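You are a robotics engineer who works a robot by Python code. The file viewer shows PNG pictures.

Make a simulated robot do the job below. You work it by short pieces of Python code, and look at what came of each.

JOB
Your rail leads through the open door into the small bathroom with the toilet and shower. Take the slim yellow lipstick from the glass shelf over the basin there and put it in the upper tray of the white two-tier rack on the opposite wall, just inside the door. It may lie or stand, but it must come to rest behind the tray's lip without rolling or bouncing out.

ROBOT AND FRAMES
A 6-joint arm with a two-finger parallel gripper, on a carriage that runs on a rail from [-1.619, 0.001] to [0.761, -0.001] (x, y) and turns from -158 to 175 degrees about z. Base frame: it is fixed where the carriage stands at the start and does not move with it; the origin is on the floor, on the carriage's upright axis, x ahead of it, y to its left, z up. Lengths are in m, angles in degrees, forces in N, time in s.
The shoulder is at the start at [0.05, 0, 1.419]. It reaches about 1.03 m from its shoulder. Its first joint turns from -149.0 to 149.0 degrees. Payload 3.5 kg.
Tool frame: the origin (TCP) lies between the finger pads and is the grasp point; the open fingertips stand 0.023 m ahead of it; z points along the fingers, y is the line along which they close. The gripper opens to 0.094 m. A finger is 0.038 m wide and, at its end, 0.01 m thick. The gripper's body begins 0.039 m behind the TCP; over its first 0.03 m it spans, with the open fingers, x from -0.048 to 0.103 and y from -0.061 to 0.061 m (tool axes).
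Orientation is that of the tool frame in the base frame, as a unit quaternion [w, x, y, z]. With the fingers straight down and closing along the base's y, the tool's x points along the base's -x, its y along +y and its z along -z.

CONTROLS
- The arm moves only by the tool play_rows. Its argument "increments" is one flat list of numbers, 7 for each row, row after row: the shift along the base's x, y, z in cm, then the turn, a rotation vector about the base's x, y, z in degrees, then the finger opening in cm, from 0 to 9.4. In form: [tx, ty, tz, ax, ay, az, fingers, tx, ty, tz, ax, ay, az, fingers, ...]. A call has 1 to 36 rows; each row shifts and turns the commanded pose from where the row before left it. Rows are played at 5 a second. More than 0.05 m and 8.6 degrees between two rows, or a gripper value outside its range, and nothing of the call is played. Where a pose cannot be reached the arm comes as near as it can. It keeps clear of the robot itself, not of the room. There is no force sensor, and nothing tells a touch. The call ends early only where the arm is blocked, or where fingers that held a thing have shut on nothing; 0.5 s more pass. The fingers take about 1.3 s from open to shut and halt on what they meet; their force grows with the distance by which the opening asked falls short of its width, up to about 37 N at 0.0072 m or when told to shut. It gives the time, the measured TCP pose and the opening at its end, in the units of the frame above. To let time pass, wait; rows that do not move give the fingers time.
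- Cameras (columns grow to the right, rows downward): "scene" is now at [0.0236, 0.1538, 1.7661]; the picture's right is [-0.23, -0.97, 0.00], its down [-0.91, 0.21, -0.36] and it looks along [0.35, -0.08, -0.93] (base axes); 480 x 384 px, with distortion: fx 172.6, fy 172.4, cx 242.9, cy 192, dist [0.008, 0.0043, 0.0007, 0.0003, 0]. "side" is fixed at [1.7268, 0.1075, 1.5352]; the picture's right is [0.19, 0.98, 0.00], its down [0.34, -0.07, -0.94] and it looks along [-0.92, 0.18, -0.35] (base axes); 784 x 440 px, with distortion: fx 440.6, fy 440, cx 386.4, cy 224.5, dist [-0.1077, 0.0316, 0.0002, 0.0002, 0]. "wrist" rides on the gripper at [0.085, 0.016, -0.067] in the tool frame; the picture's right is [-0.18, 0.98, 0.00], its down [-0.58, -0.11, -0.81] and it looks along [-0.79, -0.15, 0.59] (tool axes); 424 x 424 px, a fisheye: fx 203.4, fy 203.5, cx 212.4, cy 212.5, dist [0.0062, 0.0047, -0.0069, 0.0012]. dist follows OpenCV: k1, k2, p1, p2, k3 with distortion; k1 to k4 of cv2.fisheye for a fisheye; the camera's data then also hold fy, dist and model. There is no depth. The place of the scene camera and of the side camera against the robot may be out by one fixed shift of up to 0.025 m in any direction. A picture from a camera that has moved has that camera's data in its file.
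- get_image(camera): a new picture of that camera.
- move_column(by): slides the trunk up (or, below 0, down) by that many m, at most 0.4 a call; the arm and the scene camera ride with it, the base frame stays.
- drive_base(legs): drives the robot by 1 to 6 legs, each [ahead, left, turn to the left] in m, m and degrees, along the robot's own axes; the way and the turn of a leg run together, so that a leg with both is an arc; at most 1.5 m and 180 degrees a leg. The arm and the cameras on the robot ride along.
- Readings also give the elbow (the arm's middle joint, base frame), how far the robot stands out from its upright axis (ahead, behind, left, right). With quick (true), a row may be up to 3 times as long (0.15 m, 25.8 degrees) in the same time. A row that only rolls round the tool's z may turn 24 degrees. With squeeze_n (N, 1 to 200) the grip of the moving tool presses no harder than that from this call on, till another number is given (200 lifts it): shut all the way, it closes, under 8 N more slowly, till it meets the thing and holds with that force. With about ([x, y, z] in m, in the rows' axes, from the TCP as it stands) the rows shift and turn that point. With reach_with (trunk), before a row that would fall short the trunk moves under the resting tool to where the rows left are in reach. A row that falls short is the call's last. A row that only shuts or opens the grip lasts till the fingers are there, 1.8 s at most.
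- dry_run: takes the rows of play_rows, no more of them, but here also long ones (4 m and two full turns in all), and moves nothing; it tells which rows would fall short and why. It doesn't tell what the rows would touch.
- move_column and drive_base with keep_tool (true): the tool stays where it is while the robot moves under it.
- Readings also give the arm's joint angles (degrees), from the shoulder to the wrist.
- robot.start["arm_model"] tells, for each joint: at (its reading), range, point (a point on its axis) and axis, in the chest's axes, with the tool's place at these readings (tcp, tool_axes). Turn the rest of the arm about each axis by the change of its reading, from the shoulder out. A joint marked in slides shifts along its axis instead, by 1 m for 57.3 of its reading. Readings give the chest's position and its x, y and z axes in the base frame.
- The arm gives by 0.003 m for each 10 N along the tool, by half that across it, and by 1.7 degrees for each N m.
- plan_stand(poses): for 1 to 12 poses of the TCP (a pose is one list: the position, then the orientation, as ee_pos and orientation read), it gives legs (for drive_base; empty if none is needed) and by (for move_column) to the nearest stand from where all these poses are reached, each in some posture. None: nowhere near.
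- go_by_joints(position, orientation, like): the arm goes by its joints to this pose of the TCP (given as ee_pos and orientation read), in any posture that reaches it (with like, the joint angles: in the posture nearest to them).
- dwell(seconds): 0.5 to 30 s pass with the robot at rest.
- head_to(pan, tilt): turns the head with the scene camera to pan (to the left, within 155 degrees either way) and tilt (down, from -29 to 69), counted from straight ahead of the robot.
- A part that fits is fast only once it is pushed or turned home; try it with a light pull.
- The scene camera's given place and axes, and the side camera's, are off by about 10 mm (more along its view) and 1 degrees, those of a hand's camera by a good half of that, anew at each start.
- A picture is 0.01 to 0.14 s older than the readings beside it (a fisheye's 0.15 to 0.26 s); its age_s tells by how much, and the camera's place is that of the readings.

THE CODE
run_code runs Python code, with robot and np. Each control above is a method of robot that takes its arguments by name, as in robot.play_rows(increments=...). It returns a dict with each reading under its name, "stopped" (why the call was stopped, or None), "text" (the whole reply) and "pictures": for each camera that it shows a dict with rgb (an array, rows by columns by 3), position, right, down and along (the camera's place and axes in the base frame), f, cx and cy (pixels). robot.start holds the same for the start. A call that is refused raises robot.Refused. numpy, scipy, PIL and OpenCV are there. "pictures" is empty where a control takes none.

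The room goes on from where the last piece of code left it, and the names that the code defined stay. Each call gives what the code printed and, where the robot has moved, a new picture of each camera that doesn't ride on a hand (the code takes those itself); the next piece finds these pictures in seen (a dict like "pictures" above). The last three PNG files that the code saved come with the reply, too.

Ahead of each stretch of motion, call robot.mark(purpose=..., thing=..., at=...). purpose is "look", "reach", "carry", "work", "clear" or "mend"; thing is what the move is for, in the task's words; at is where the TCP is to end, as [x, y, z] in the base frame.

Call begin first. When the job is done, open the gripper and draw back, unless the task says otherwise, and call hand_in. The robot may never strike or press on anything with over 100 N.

Request:
begin()

```text
The code runs in /workdir/runs/start0.
clock: 0.0
ee_pos: [0.5667, -0.2673, 1.2474]
orientation: [-0.001, 0.0, 1.0, 0.0]
width: 0.0939
joint angles: [27.4, 0.0, 5.2, 5.2, 0.0, -90.0, -27.4]
elbow: [0.4783, -0.2203, 1.42]
trunk travel left (down, up): [-0.944, 0.026]
robot x, y, heading: [-0.0002, -0.0003, -0.0]
stands out: [0.971, 1.829, 0.237, 0.328]
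chest position: [0.0001, -0.0004, 1.4189]
chest axes: [[1.0, 0.0, 0.0], [0.0, 1.0, 0.0], [0.0, 0.0, 1.0]]
head pan, tilt: [-13.3, 68.8]
at 0 s; pictures: scene, side
```

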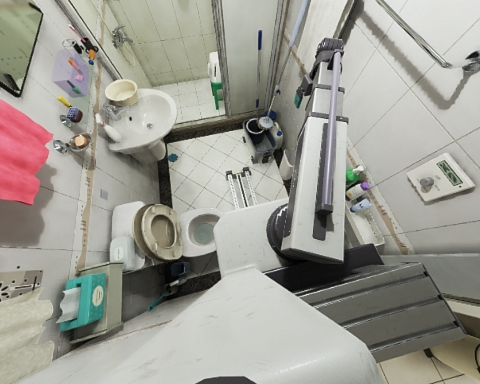

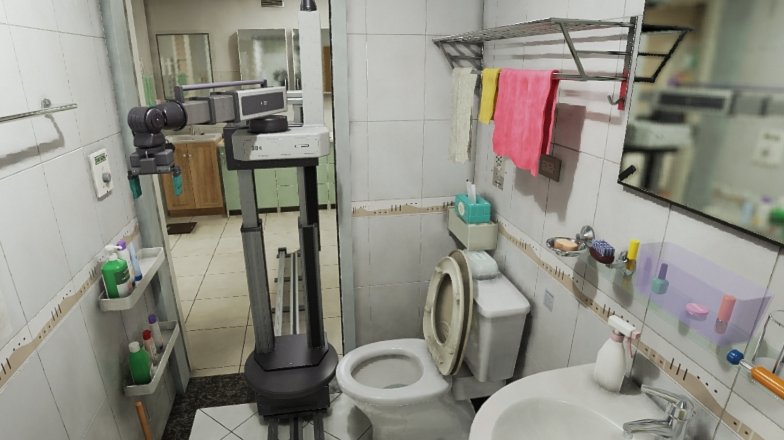

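```python
from PIL import Image
import cv2, json
s=robot.start
for k,v in s.items():
    if k!='pictures': print(k,':',v)
for c,p in s['pictures'].items():
    print(c,{k:v for k,v in p.items() if k!='rgb'})
def save(a,name,scale=1,box=None):
    im=Image.fromarray(a)
    if box: im=im.crop(box)
    im=im.resize((int(im.width*scale),int(im.height*scale)),Image.BICUBIC)
    im.save(name)
save(s['pictures']['side']['rgb'],'side.png',2)
save(s['pictures']['scene']['rgb'],'scene.png',3)
w=robot.get_image(camera='wrist')
print(w['text'])
save(w['pictures']['wrist']['rgb'],'wrist.png',2)
```

```text
stopped : None
text : clock: 0.0
ee_pos: [0.5667, -0.2673, 1.2474]
orientation: [-0.001, 0.0, 1.0, 0.0]
width: 0.0939
joint angles: [27.4, 0.0, 5.2, 5.2, 0.0, -90.0, -27.4]
elbow: [0.4783, -0.2203, 1.42]
trunk travel left (down, up): [-0.944, 0.026]
robot x, y, heading: [-0.0002, -0.0003, -0.0]
stands out: [0.971, 1.829, 0.237, 0.328]
chest position: [0.0001, -0.0004, 1.4189]
chest axes: [[1.0, 0.0, 0.0], [0.0, 1.0, 0.0], [0.0, 0.0, 1.0]]
head pan, tilt: [-13.3, 68.8]
clock : 0.0
ee_pos : [0.5667, -0.2673, 1.2474]
orientation : [-0.001, 0.0, 1.0, 0.0]
width : 0.0939
joint angles : [27.4, 0.0, 5.2, 5.2, 0.0, -90.0, -27.4]
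elbow : [0.4783, -0.2203, 1.42]
trunk travel left (down, up) : [-0.944, 0.026]
robot x, y, heading : [-0.0002, -0.0003, -0.0]
stands out : [0.971, 1.829, 0.237, 0.328]
chest position : [0.0001, -0.0004, 1.4189]
chest axes : [[1.0, 0.0, 0.0], [0.0, 1.0, 0.0], [0.0, 0.0, 1.0]]
head pan, tilt : [-13.3, 68.8]
arm_model : {'at': [27.37, 0.0, 5.2, 5.2, 0.0, -90.0, -27.36], 'range': [[-147.0, 147.0], [0.0, 0.0], [0.0, 14.0], [0.0, 14.0], [-164.0, 164.0], [-115.0, 115.0], [-172.0, 172.0]], 'point': [[0.05, 0.0, -0.11], [0.05, 0.0, 0.0], [0.3793, -0.1704, 0.0], [0.4777, -0.2214, 0.0], [0.4777, -0.2214, 0.0], [0.5665, -0.2673, 0.0], [0.5665, -0.2673, -0.065]], 'axis': [[0.0, 0.0, -1.0], [0.0, 0.0, 0.0], [0.8881, -0.4597, 0.0], [0.8881, -0.4597, 0.0], [0.8881, -0.4597, 0.0], [-0.4597, -0.8881, 0.0001], [0.0, 0.0, -1.0]], 'slides': [False, False, True, True, False, False, False], 'tcp': [0.5665, -0.2673, -0.172], 'tool_axes': [[-1.0, 0.0001, 0.0], [0.0, 1.0, 0.0], [0.0, 0.0, -1.0]]}
scene {'position': array([0.0236, 0.1538, 1.7661]), 'right': array([-0.2295, -0.9733,  0.    ]), 'down': array([-0.9072,  0.2139, -0.3624]), 'along': array([ 0.3527, -0.0832, -0.932 ]), 'f': 172.6, 'cx': 242.9, 'cy': 192.0, 'fy': 172.4, 'dist': array([0.008 , 0.0043, 0.0007, 0.0003, 0.    ]), 'model': 'radial', 'age_s': 0.034}
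wrist {'position': array([ 0.4822, -0.2514,  1.3141]), 'right': array([ 1.841e-01,  9.829e-01, -1.000e-04]), 'down': array([ 0.5818, -0.1089,  0.806 ]), 'along': array([ 0.7922, -0.1485, -0.592 ]), 'f': 203.4, 'cx': 212.4, 'cy': 212.5, 'fy': 203.5, 'dist': array([ 0.0062,  0.0047, -0.0069,  0.0012]), 'model': 'fisheye', 'age_s': 0.254}
side {'position': array([1.7268, 0.1075, 1.5352]), 'right': array([0.1934, 0.9811, 0.    ]), 'down': array([ 0.3397, -0.0669, -0.9382]), 'along': array([-0.9205,  0.1814, -0.3462]), 'f': 440.6, 'cx': 386.4, 'cy': 224.5, 'fy': 440.0, 'dist': array([-0.1077,  0.0316,  0.0002,  0.0002,  0.    ]), 'model': 'radial', 'age_s': 0.099}
taken
at 0 s; pictures: side.png, scene.png, wrist.png
```

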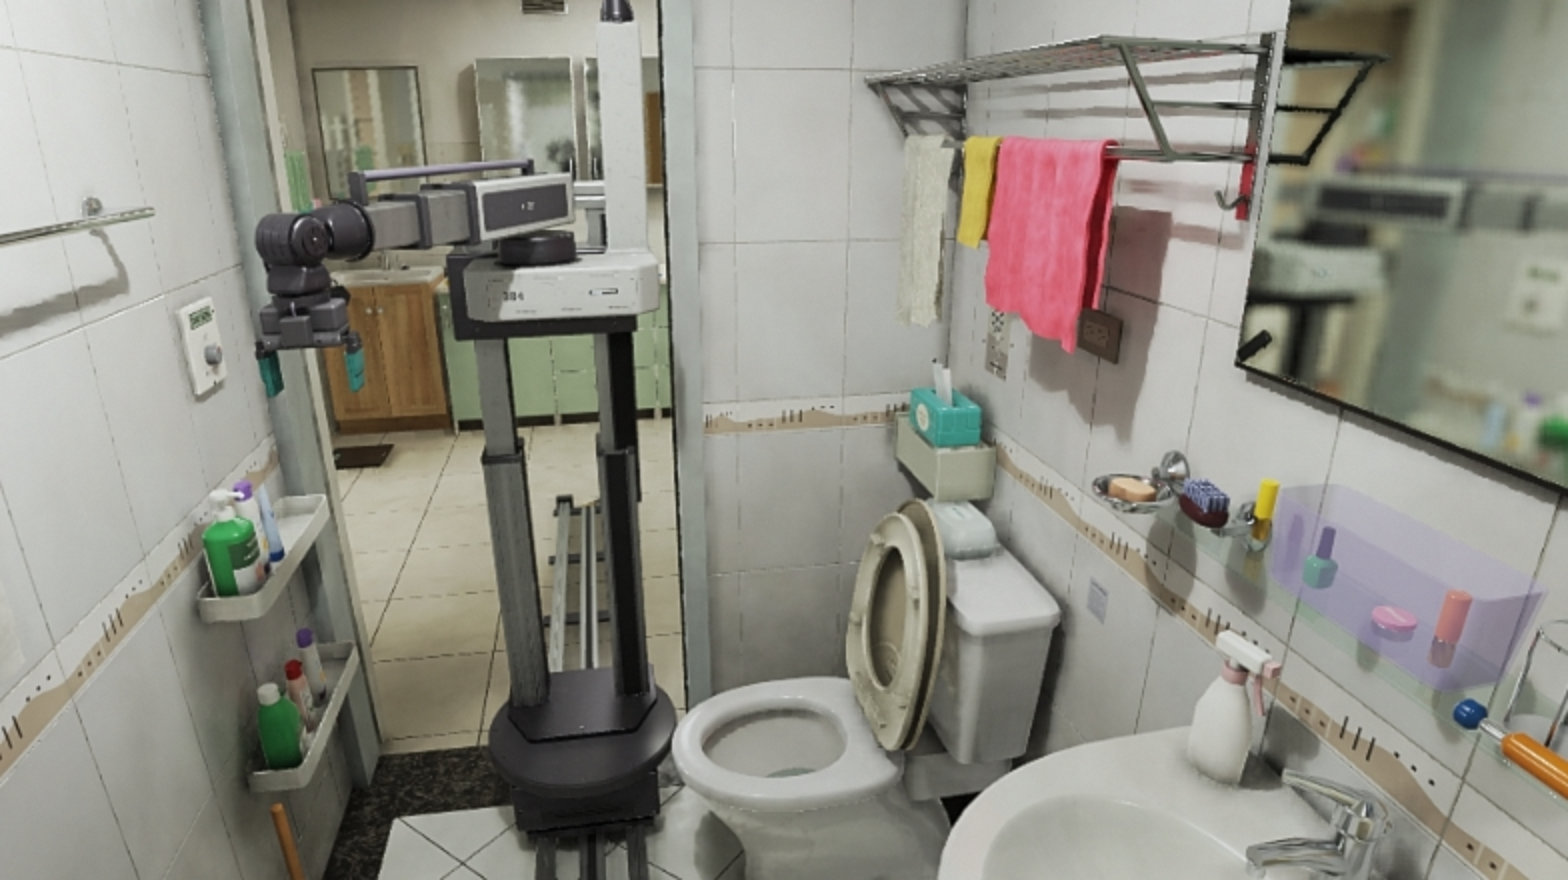

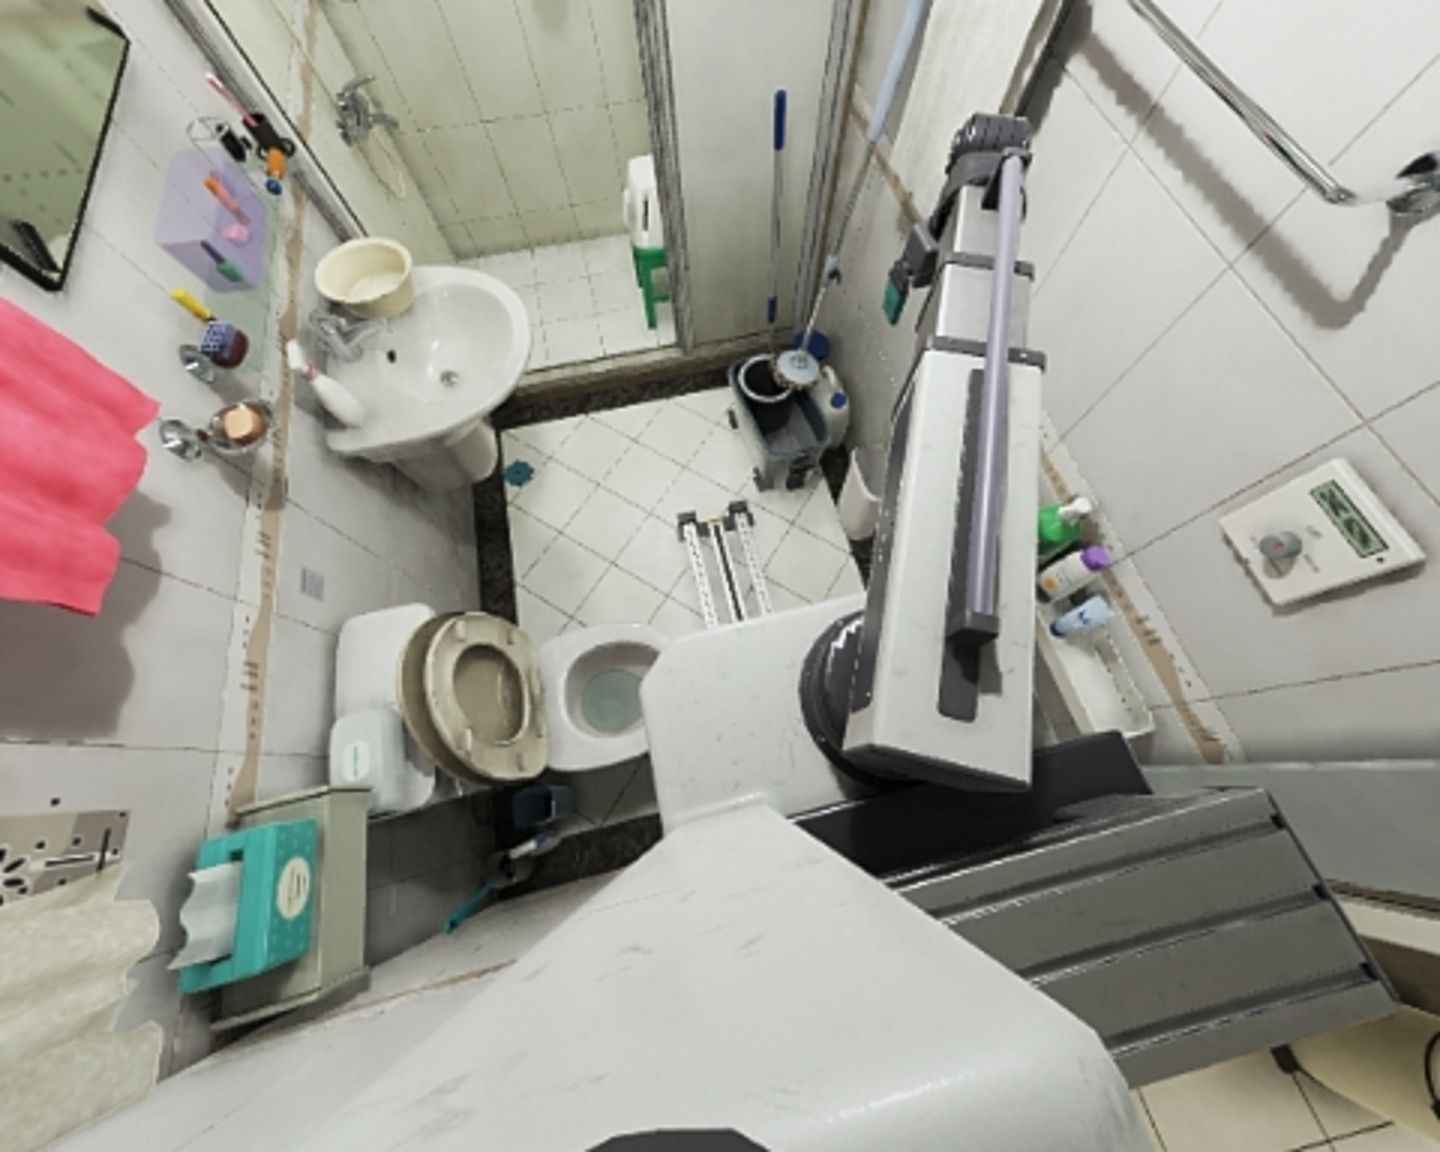

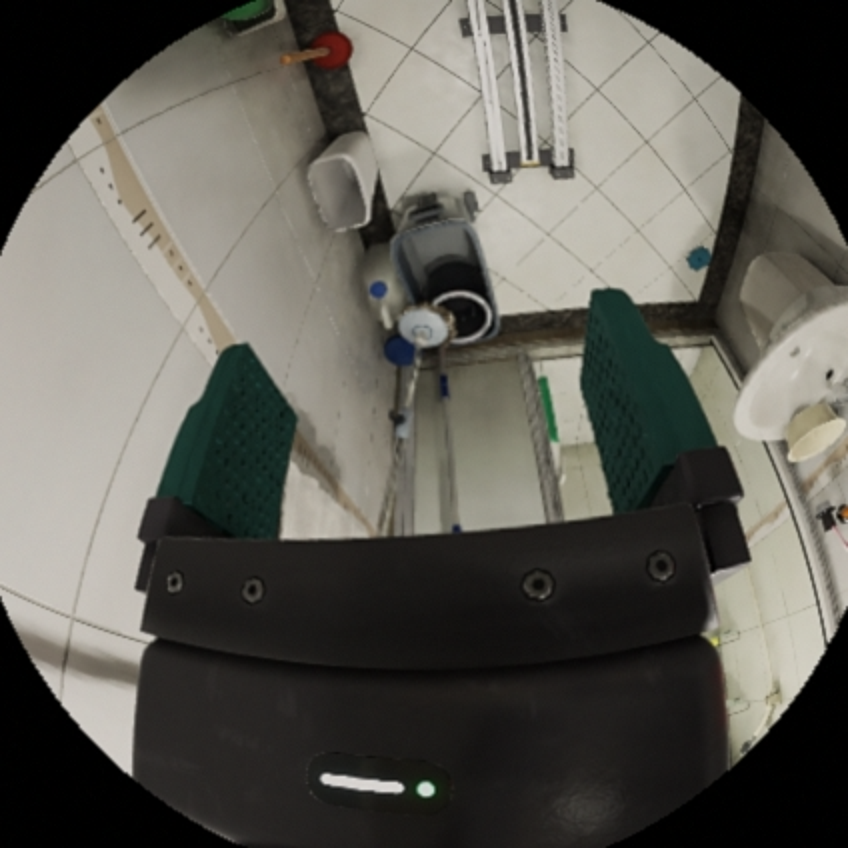

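```python
P0={k:dict(v) for k,v in s['pictures'].items()}
def K(p): return np.array([[p['f'],0,p['cx']],[0,p.get('fy',p['f']),p['cy']],[0,0,1.]])
def Rm(p): return np.stack([p['right'],p['down'],p['along']],1).astype(float)
def ray(p,u,v):
    pt=np.array([[[u,v]]],float)
    if p.get('model')=='fisheye':
        x=(u-p['cx'])/p['f']; y=(v-p['cy'])/p['fy']; td=np.hypot(x,y); k=p['dist']; t=td
        for i in range(30): t=td/(1+k[0]*t**2+k[1]*t**4+k[2]*t**6+k[3]*t**8)
        d=np.array([np.sin(t)*x/max(td,1e-9),np.sin(t)*y/max(td,1e-9),np.cos(t)])
    else:
        n=cv2.undistortPointsIter(pt,K(p),np.array(p['dist']),None,None,(3,100,1e-9))[0,0]
        d=np.array([n[0],n[1],1])
    d=Rm(p)@d
    return np.array(p['position'],float),d/np.linalg.norm(d)
def proj(p,X):
    X=np.atleast_2d(np.array(X,float)); c=(X-p['position'])@Rm(p)
    if p.get('model')=='fisheye':
        r=np.hypot(c[:,0],c[:,1]); t=np.arctan2(r,c[:,2]); k=p['dist']
        td=t*(1+k[0]*t**2+k[1]*t**4+k[2]*t**6+k[3]*t**8)
        return np.stack([p['cx']+p['f']*td*c[:,0]/r,p['cy']+p['fy']*td*c[:,1]/r],1)
    return cv2.projectPoints(c,np.zeros(3),np.zeros(3),K(p),np.array(p['dist']))[0][:,0]
def tri(*rays):
    A=np.zeros((3,3));b=np.zeros(3)
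    for o,d in rays:
        M=np.eye(3)-np.outer(d,d);A+=M;b+=M@o
    X=np.linalg.solve(A,b)
    return X,[np.linalg.norm(np.cross(X-o,d)) for o,d in rays]
def onplane(r,ax,val):
    o,d=r; return o+d*(val-o[ax])/d[ax]
def zoom(p,box,name,scale=8,step=10,pts=None):
    a=p['rgb'] if isinstance(p,dict) else p
    x0,y0,x1,y1=box
    im=cv2.resize(np.ascontiguousarray(a[y0:y1,x0:x1]),None,fx=scale,fy=scale,interpolation=cv2.INTER_CUBIC)
    for x in range((x0//step+1)*step,x1,step):
        X=int((x-x0+.5)*scale); cv2.line(im,(X,0),(X,8),(255,0,0),1); cv2.putText(im,str(x),(X-12,20),0,0.4,(255,0,0),1)
    for y in range((y0//step+1)*step,y1,step):
        Y=int((y-y0+.5)*scale); cv2.line(im,(0,Y),(8,Y),(255,0,0),1); cv2.putText(im,str(y),(10,Y+4),0,0.4,(255,0,0),1)
    if pts is not None:
        for u,v in pts: cv2.circle(im,(int((u-x0+.5)*scale),int((v-y0+.5)*scale)),3,(0,255,255),1)
    Image.fromarray(im).save(name)
np.set_printoptions(precision=4,suppress=True)
zoom(P0['side'],(540,205,700,335),'a.png',8)
zoom(P0['scene'],(35,40,125,160),'b.png',9)
zoom(P0['side'],(80,220,200,330),'c.png',9)
```

```text
at 0 s; pictures: a.png, b.png, c.png
```

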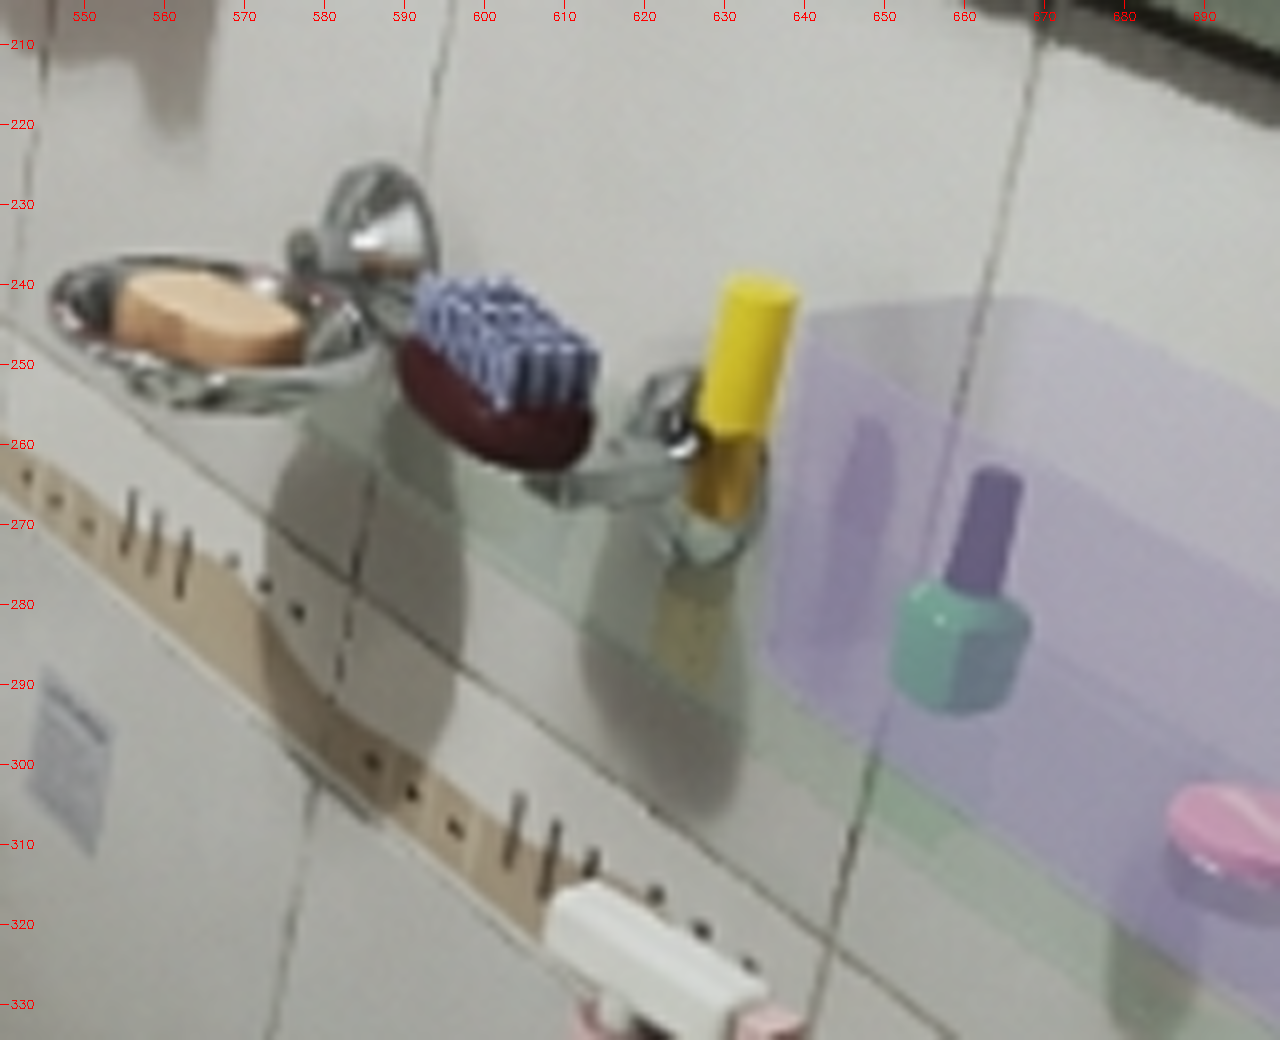

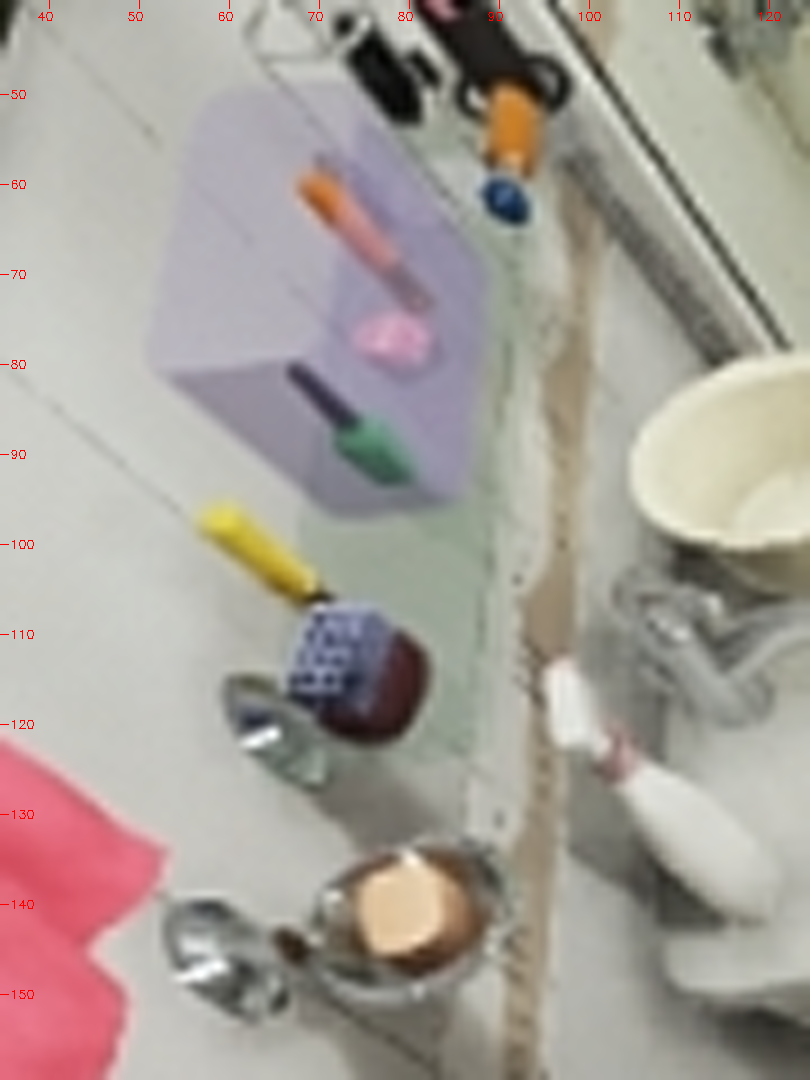

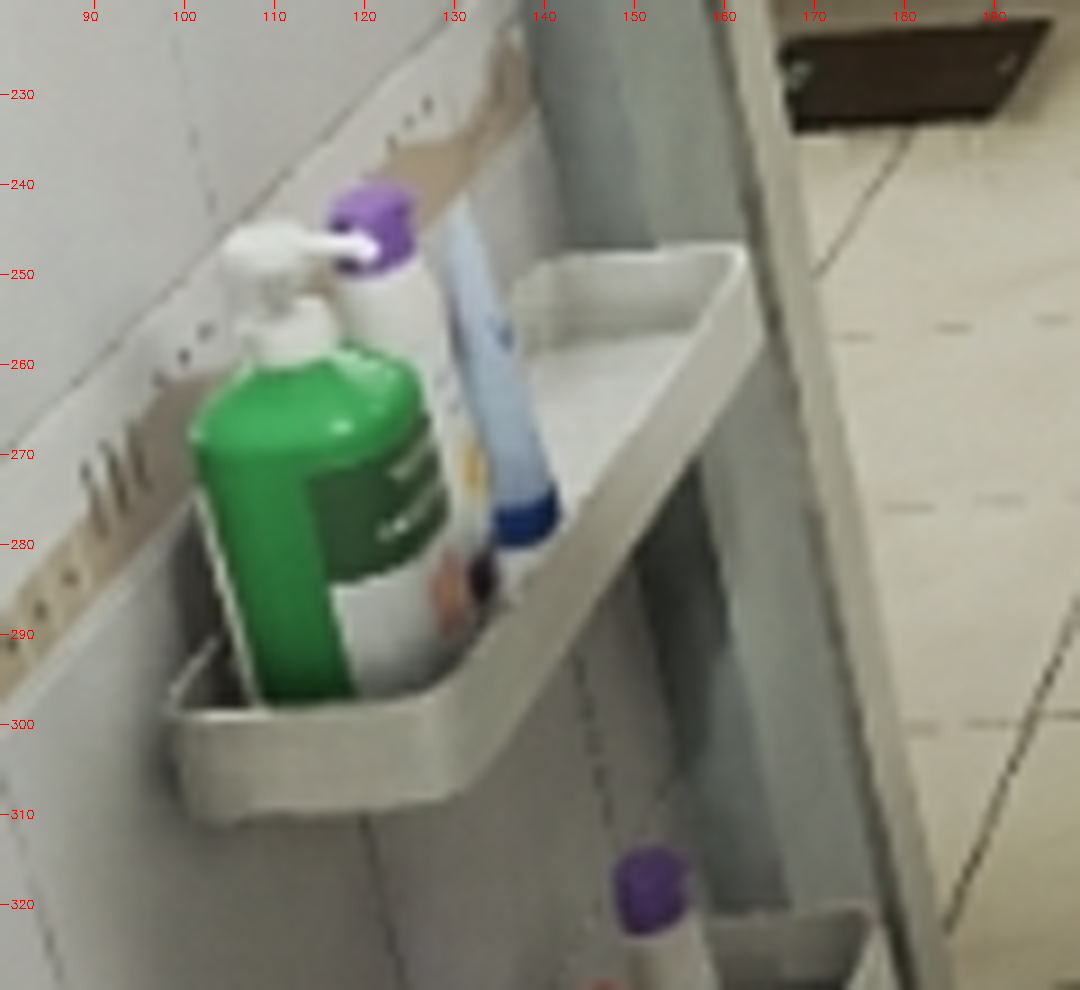

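```python
zoom(P0['scene'],(325,150,415,265),'a.png',9)
S,C=P0['side'],P0['scene']
def T(a,b): 
    X,e=tri(ray(S,*a),ray(C,*b)); return X,np.round(e,4)
for n,a,b in [('lip top',(634.6,240.5),(58.8,97.2)),('lip cap bottom',(630.3,257.5),(68.3,104.7)),('polish top',(664.3,263.7),(67.5,80.5)),('soap',(565.5,242),(79,140.5)),('pink',(696,306),(78,77)),('blue ball',(734,357),(91,61.7)),('purple cap',(121,242),(366,185.5)),('mirror corner',(618,182),(19,96)),('knob',(107,177),(426,183)),('brush top',(603,244),(71,111.5)),('soap mount',(587,234),(59,146)),('shelf mount',(627,262),(65,121))]:
    print(n,*T(a,b))
zoom(P0['side'],(110,60,350,215),'b.png',5)
```

```text
lip top [0.937  0.8485 1.1517] [0.0062 0.0062]
lip cap bottom [0.9373 0.8458 1.1086] [0.0063 0.0063]
polish top [1.0548 0.8265 1.148 ] [0.0067 0.0067]
soap [0.7331 0.807  1.0707] [0.0041 0.0041]
pink [1.1511 0.827  1.1011] [0.0076 0.0076]
blue ball [1.2863 0.7753 1.0899] [0.0061 0.0061]
purple cap [ 0.2191 -0.5291  0.9685] [0.0031 0.0031]
mirror corner [0.8162 0.8747 1.2587] [0.0067 0.0067]
knob [ 0.1276 -0.568   1.1786] [0.004 0.004]
brush top [0.8722 0.8159 1.1197] [0.0055 0.0055]
soap mount [0.7131 0.8873 1.0792] [0.0057 0.0057]
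shelf mount [0.8808 0.8918 1.067 ] [0.0059 0.0059]
at 0 s; pictures: a.png, b.png
```

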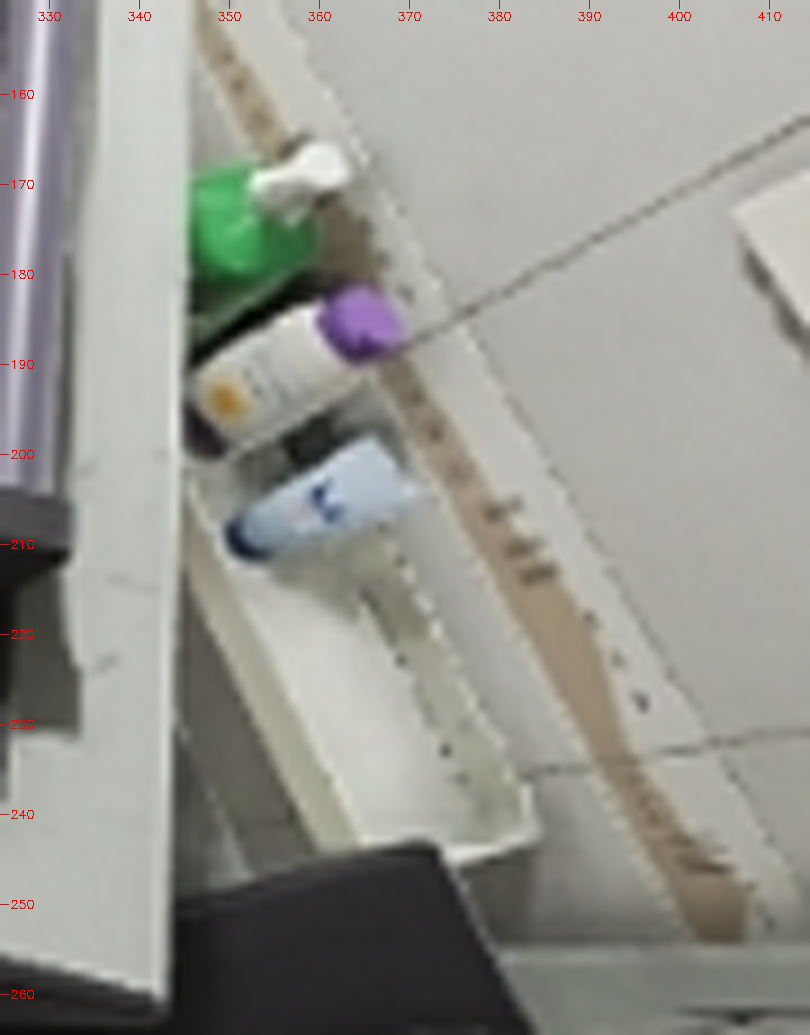

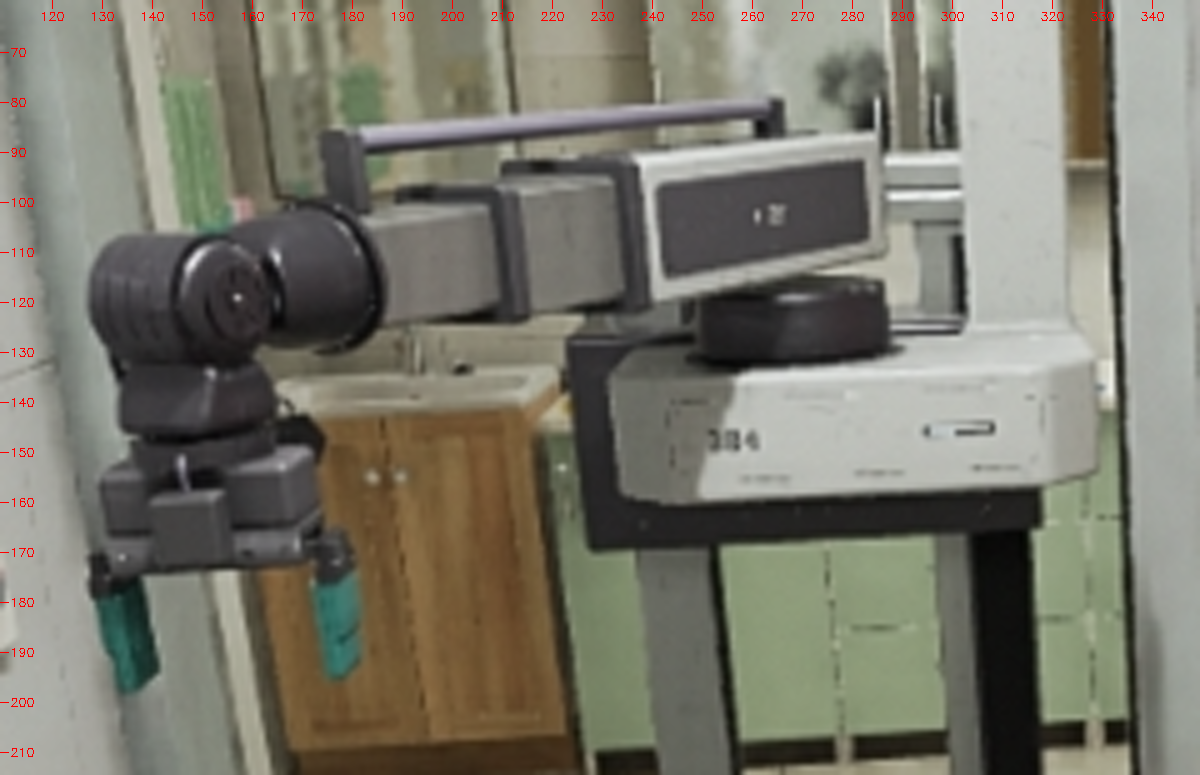

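```python
from scipy.spatial.transform import Rotation as Rot
def q2R(q): return Rot.from_quat([q[1],q[2],q[3],q[0]]).as_matrix()
def R2q(R): x=Rot.from_matrix(R).as_quat(); return [x[3],x[0],x[1],x[2]]
p=np.array(s['ee_pos']);R=q2R(s['orientation'])
tips=np.array([p+R@np.array([x,y,0.023]) for x in(-0.01,0.01) for y in(-0.047,0.047,-0.057,0.057)])
wc=np.array([0.5667,-0.2673,1.419])
print(proj(S,tips),proj(S,wc),proj(C,tips))
zoom(S,(120,90,200,210),'a.png',8,pts=np.vstack([proj(S,tips),proj(S,wc)]))
for n,a,b in [('box top front near',(639,244.5),(70,79.5)),('box top back near',(668,241.5),(52,80)),('box bot front near',(636,287),(86,94.5)),('tray back far corner',(139.5,248.5),(384,242.5)),('tube cap',(138,278),(352,209.5)),('tube top',(130,242),(368.5,201)),('pump',(109,246),(360,167.5))]:
    print(n,*T(a,b))
zoom(S,(600,210,784,400),'b.png',6)
zoom(P0['wrist'],(50,120,400,300),'c.png',4,step=20,pts=proj(P0['wrist'],tips))
print(robot.dry_run(increments=[0,0,-30,0,0,0,5])['text'])
```

```text
[[137.8512 196.8784]
 [175.2382 194.6096]
 [133.8612 197.1233]
 [179.2012 194.372 ]
 [140.3481 194.6984]
 [177.1385 192.4819]
 [136.4217 194.9378]
 [181.0383 192.2499]] [[144.9632 118.6441]] [[320.0526  97.0074]
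 [299.0941 100.8677]
 [322.2619  96.5984]
 [296.8431 101.2804]
 [321.8785 100.3851]
 [300.734  104.3148]
 [324.1073  99.969 ]
 [298.4629 104.735 ]]
box top front near [1.0145 0.7874 1.1769] [0.0084 0.0084]
box top back near [1.0187 0.861  1.1805] [0.0067 0.0067]
box bot front near [1.0292 0.7907 1.0841] [0.0072 0.0072]
tray back far corner [-0.0632 -0.581   0.8289] [0.0026 0.0026]
tube cap [ 0.1418 -0.5295  0.7904] [0.0036 0.0036]
tube top [ 0.1462 -0.5276  0.9382] [0.0042 0.0042]
pump [ 0.3121 -0.5295  0.9915] [0.0042 0.0042]
would fall short: row 1 (row 1: the arm can't take that pose from this posture; short by 0.3 m and 0.0 degrees; the last pose is in reach with the trunk moved by -0.3 m; with reach_with the robot looks for a place from which the rows are in reach)
at 0 s; pictures: scene, side, a.png, b.png, c.png
```

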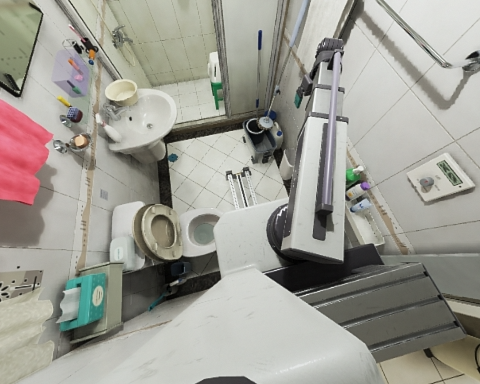

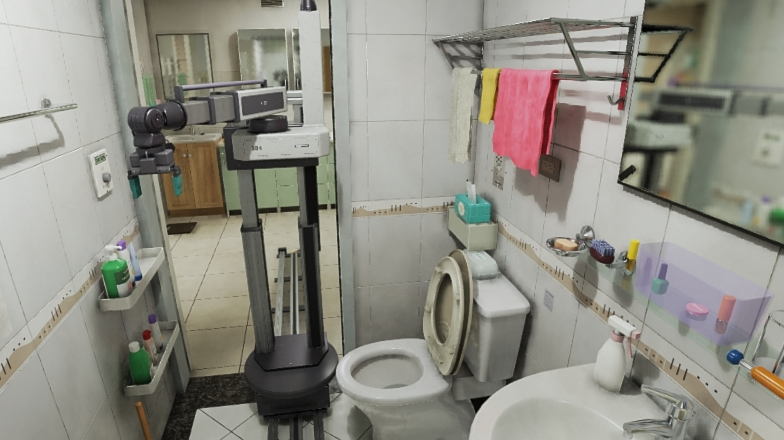

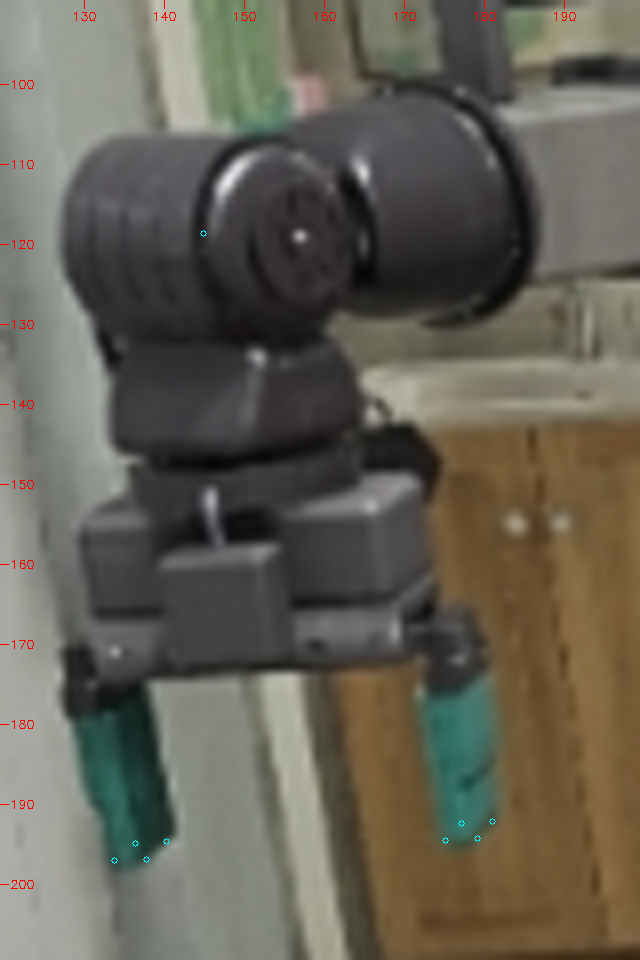

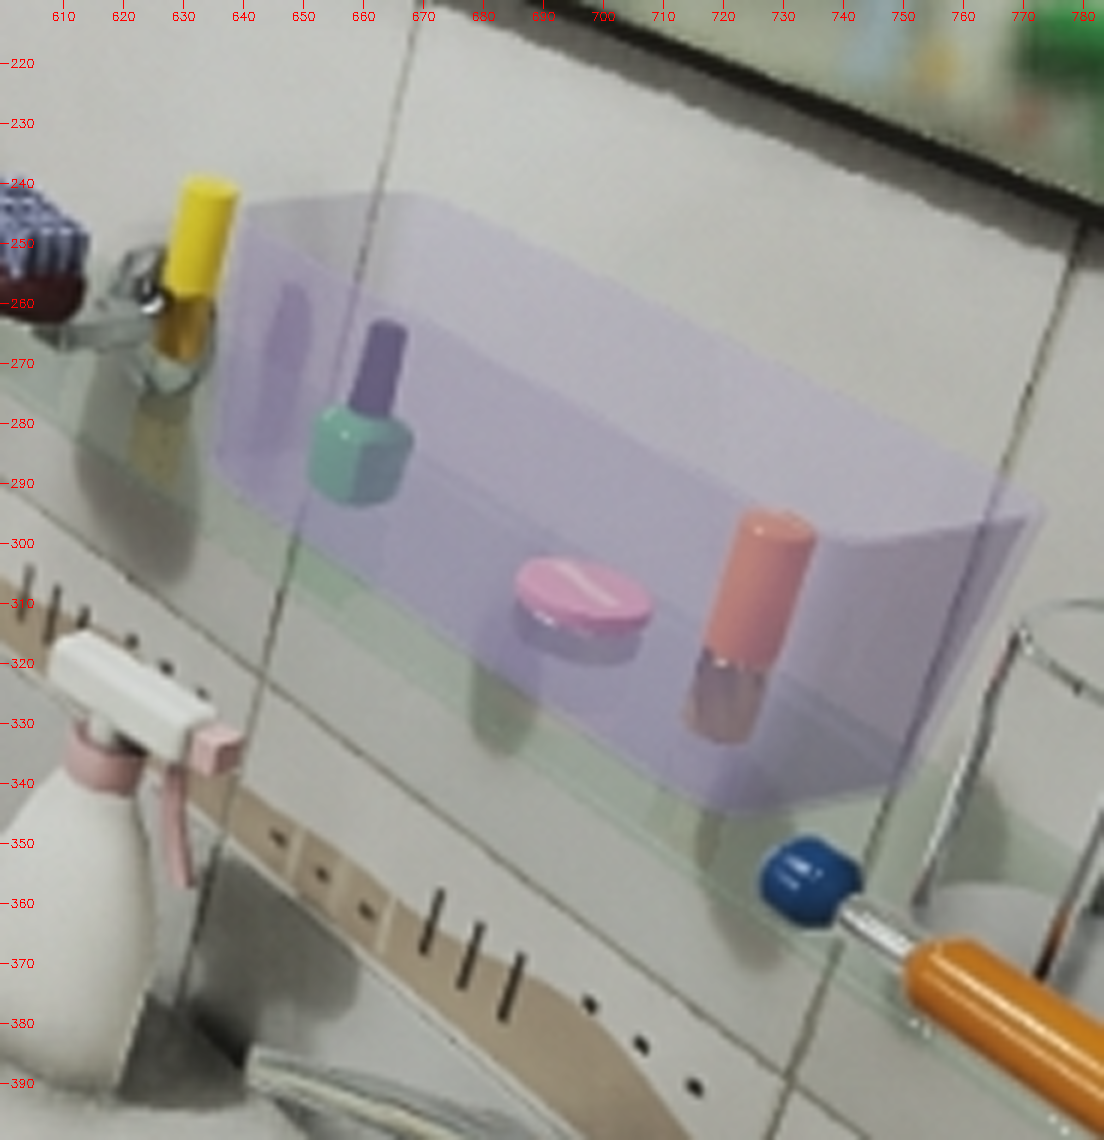

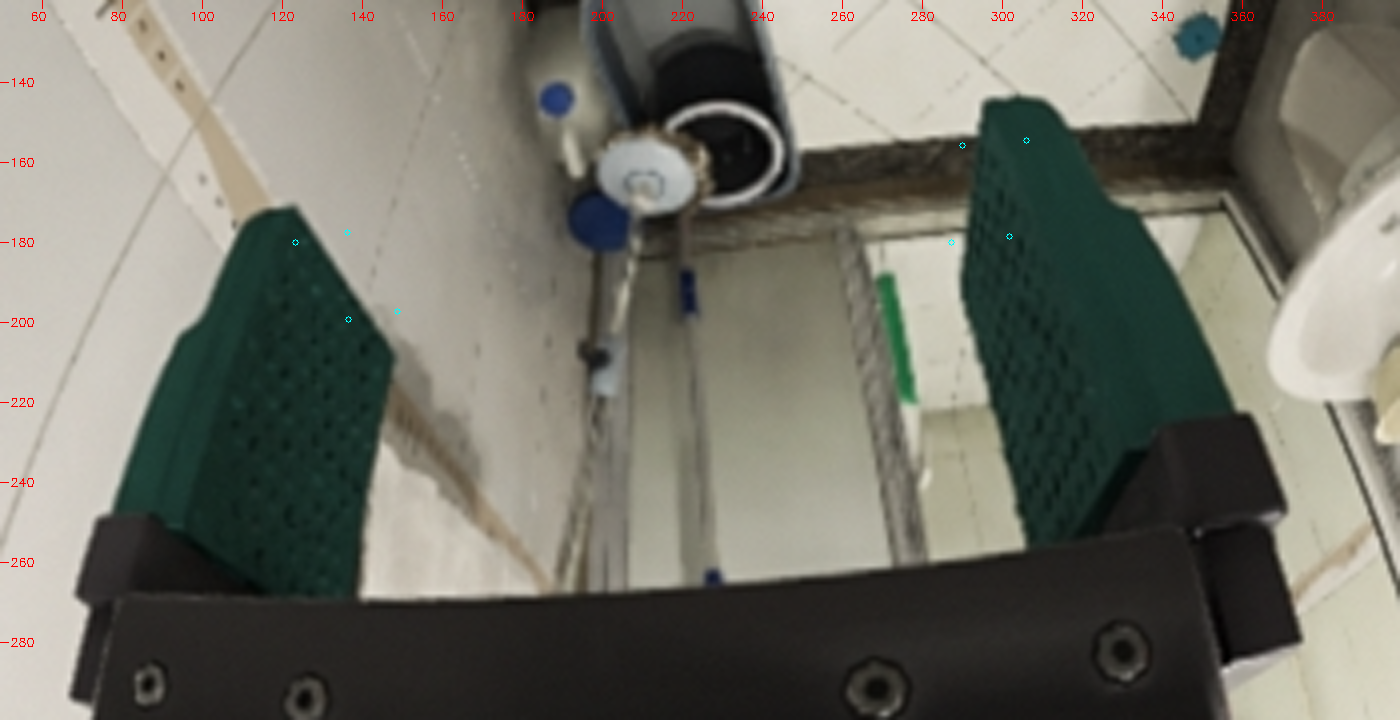

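```python
for dz in (-1,-2,-3,-4,-5,-6,-8,-10,-15,2):
    print(dz,robot.dry_run(increments=[0,0,dz,0,0,0,5])['text'])
print(robot.dry_run(increments=[0,0,-1,0,0,0,5]*20)['text'])
print('toilet front',onplane(ray(S,337,370),2,0.40),onplane(ray(S,337,370),2,0.38))
print('brush near end',onplane(ray(S,604,249),2,1.12),onplane(ray(S,614,248),2,1.12),onplane(ray(S,593,240),2,1.12),onplane(ray(S,603,239.5),2,1.12))
print('lip base',onplane(ray(S,629,268),0,0.937))
print('tray',[onplane(ray(S,*u),2,0.829) for u in [(162,247),(140,248.5),(128,297),(98.5,298.5),(145,274)]])
print('tray C',[onplane(ray(C,*u),2,0.829) for u in [(384,242.5),(365,243.5),(346,204),(370,212)]])
print('towel bar',T((77,106),(447,65)),T((46,103),(474,62)))
W=P0['wrist']
print('mop',tri(ray(W,210,166),ray(C,266,123)),tri(ray(W,201,207),ray(C,278,89)))
print('floor far',onplane(ray(C,200,135),2,0),onplane(ray(C,228,117),2,0))
tips=np.array([p+R@np.array([x,y,0.023]) for x in(-0.019,0.019) for y in(-0.047,0.047)])
print(proj(W,tips))
def Rt(yaw,pitch):
    # tool z points along heading yaw, pitched down; camera (tool x) on the near/lower side
    a,b=np.radians(yaw),np.radians(pitch)
    h=np.array([np.cos(a),np.sin(a),0]);u=np.array([0,0,1.])
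    z=h*np.cos(b)-u*np.sin(b); x=-h*np.sin(b)-u*np.cos(b); return np.stack([x,np.cross(z,x),z],1)
g=[0.937,0.847,1.14]+R2q(Rt(90,60)); pl=[0.04,-0.53,0.85]+R2q(Rt(-90,60))
for ps in ([g],[pl],[g,[0.04,-0.53,1.14]+R2q(Rt(-90,60))]):
    print(robot.plan_stand(poses=ps)['text'])
```

```text
-1 would fall short: row 1 (row 1: the arm can't take that pose from this posture; short by 0.01 m and 0.0 degrees; no clear posture reaches the last pose from here; with reach_with the robot looks for a place from which the rows are in reach)
-2 would fall short: row 1 (row 1: the arm can't take that pose from this posture; short by 0.02 m and 0.0 degrees; no clear posture reaches the last pose from here; with reach_with the robot looks for a place from which the rows are in reach)
-3 would fall short: row 1 (row 1: the arm can't take that pose from this posture; short by 0.03 m and 0.0 degrees; no clear posture reaches the last pose from here; with reach_with the robot looks for a place from which the rows are in reach)
-4 would fall short: row 1 (row 1: the arm can't take that pose from this posture; short by 0.04 m and 0.0 degrees; no clear posture reaches the last pose from here; with reach_with the robot looks for a place from which the rows are in reach)
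-5 would fall short: row 1 (row 1: the arm can't take that pose from this posture; short by 0.05 m and 0.0 degrees; the last pose is in reach with the trunk moved by -0.05 m; with reach_with the robot looks for a place from which the rows are in reach)
-6 would fall short: row 1 (row 1: the arm can't take that pose from this posture; short by 0.06 m and 0.0 degrees; no clear posture reaches the last pose from here; with reach_with the robot looks for a place from which the rows are in reach)
-8 would fall short: row 1 (row 1: the arm can't take that pose from this posture; short by 0.08 m and 0.0 degrees; no clear posture reaches the last pose from here; with reach_with the robot looks for a place from which the rows are in reach)
-10 would fall short: row 1 (row 1: the arm can't take that pose from this posture; short by 0.1 m and 0.0 degrees; the last pose is in reach with the trunk moved by -0.1 m; with reach_with the robot looks for a place from which the rows are in reach)
-15 would fall short: row 1 (row 1: the arm can't take that pose from this posture; short by 0.15 m and 0.0 degrees; the last pose is in reach with the trunk moved by -0.15 m; with reach_with the robot looks for a place from which the rows are in reach)
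2 would fall short: row 1 (row 1: the arm can't take that pose from this posture; short by 0.02 m and 0.0 degrees; no clear posture reaches the last pose from here; with reach_with the robot looks for a place from which the rows are in reach)
would fall short: row 1, 2, 3, 4, 5, 6, 7, 8, 9, 10, 11, 12, 13, 14, 15, 16, 17, 18, 19, 20 (row 1: the arm can't take that pose from this posture; short by 0.01 m and 0.0 degrees; the last pose is in reach with the trunk moved by -0.2 m; with reach_with the robot looks for a place from which the rows are in reach)
toilet front [0.3025 0.1892 0.4   ] [0.2774 0.1906 0.38  ]
brush near end [0.8927 0.8084 1.12  ] [0.8925 0.8373 1.12  ] [0.8358 0.8176 1.12  ] [0.8381 0.8457 1.12  ]
lip base [0.937  0.8534 1.0853]
tray [array([-0.0659, -0.4925,  0.829 ]), array([-0.0663, -0.5823,  0.829 ]), array([ 0.361 , -0.4894,  0.829 ]), array([ 0.3557, -0.5864,  0.829 ]), array([ 0.1902, -0.4853,  0.829 ])]
tray C [array([-0.0632, -0.5777,  0.829 ]), array([-0.0461, -0.4804,  0.829 ]), array([ 0.1739, -0.4802,  0.829 ]), array([ 0.1011, -0.588 ,  0.829 ])]
towel bar (array([ 0.3827, -0.5043,  1.4423]), array([0.0024, 0.0024])) (array([ 0.3777, -0.5846,  1.4469]), array([0.0102, 0.0102]))
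mop (array([ 1.411 , -0.4461,  0.1899]), [np.float64(0.012050443364614088), np.float64(0.012050443364614067)]) (array([ 1.3154, -0.4697,  0.66  ]), [np.float64(0.010625531512494082), np.float64(0.010625531512494265)])
floor far [1.5663 0.3449 0.    ] [ 1.7724 -0.0564 -0.    ]
[[153.8302 205.2529]
 [286.0917 189.432 ]
 [130.0696 167.2529]
 [291.1864 143.0207]]
legs: None
by: None
legs: None
by: None
legs: None
by: None
at 0 s; pictures: scene, side
```

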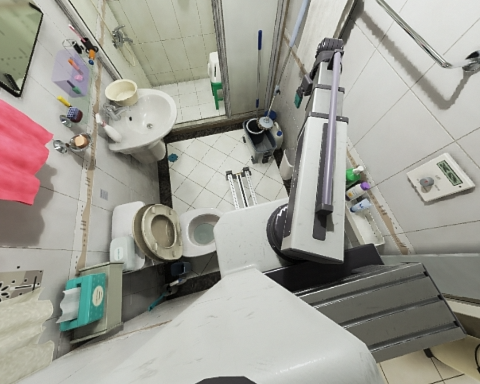

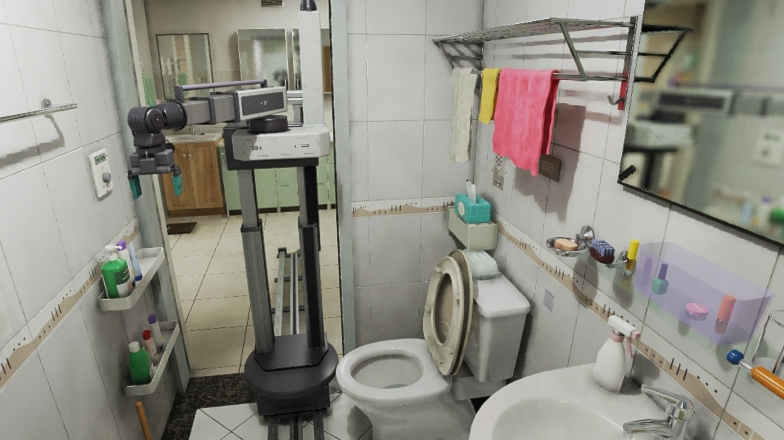

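```python
L=0.172
def rows_from(poses,p0,R0,fing):
    out=[];p=np.array(p0,float);R=R0
    for i,(q,Rq) in enumerate(poses):
        f=fing[i] if hasattr(fing,'__len__') else fing
        out+=list((q-p)*100)+list(np.degrees(Rot.from_matrix(Rq@R.T).as_rotvec()))+[f]
        p,R=np.array(q,float),Rq
    return [float(x) for x in out]
p0=np.array(s['ee_pos']);R0=q2R(s['orientation'])
for sg in (1,-1):
    angs=np.arange(-27.4,sg*155,sg*5.5)[1:]
    poses=[(np.array([0.05+0.58*np.cos(np.radians(a)),0.58*np.sin(np.radians(a)),p0[2]]),Rot.from_euler('z',a+27.4,degrees=True).as_matrix()@R0) for a in angs]
    print(list(enumerate(np.round(angs),1))[-14:]);print(robot.dry_run(increments=rows_from(poses,p0,R0,5))['text'])
zoom(S,(220,300,470,440),'a.png',5)
zoom(C,(160,150,290,280),'b.png',7)
print([onplane(ray(S,*u),0,0) for u in [(244,370),(337,362),(290,366)]])
print(T((386,370),(203,230)))
```

```text
[(20, np.float64(83.0)), (21, np.float64(88.0)), (22, np.float64(94.0)), (23, np.float64(99.0)), (24, np.float64(105.0)), (25, np.float64(110.0)), (26, np.float64(116.0)), (27, np.float64(121.0)), (28, np.float64(127.0)), (29, np.float64(132.0)), (30, np.float64(138.0)), (31, np.float64(143.0)), (32, np.float64(149.0)), (33, np.float64(154.0))]
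would fall short: row 23, 24, 25, 26, 27, 28, 29, 30, 31, 32, 33 (row 23: the arm would meet the robot's body; short by 0.032 m and 3.0 degrees; no clear posture reaches the last pose from here; with reach_with the robot looks for a place from which the rows are in reach)
[(10, np.float64(-82.0)), (11, np.float64(-88.0)), (12, np.float64(-93.0)), (13, np.float64(-99.0)), (14, np.float64(-104.0)), (15, np.float64(-110.0)), (16, np.float64(-115.0)), (17, np.float64(-121.0)), (18, np.float64(-126.0)), (19, np.float64(-132.0)), (20, np.float64(-137.0)), (21, np.float64(-143.0)), (22, np.float64(-148.0)), (23, np.float64(-154.0))]
would fall short: row 16, 17, 18, 19, 20, 21, 22, 23 (row 16: the arm would meet the robot's body; short by 0.044 m and 5.0 degrees; no clear posture reaches the last pose from here; with reach_with the robot looks for a place from which the rows are in reach)
[array([ 0.    , -0.2215,  0.2175]), array([0.    , 0.2087, 0.2059]), array([ 0.    , -0.0113,  0.2129])]
(array([0.3058, 0.3993, 0.3752]), array([0.0136, 0.0136]))
at 0 s; pictures: scene, side, a.png, b.png
```

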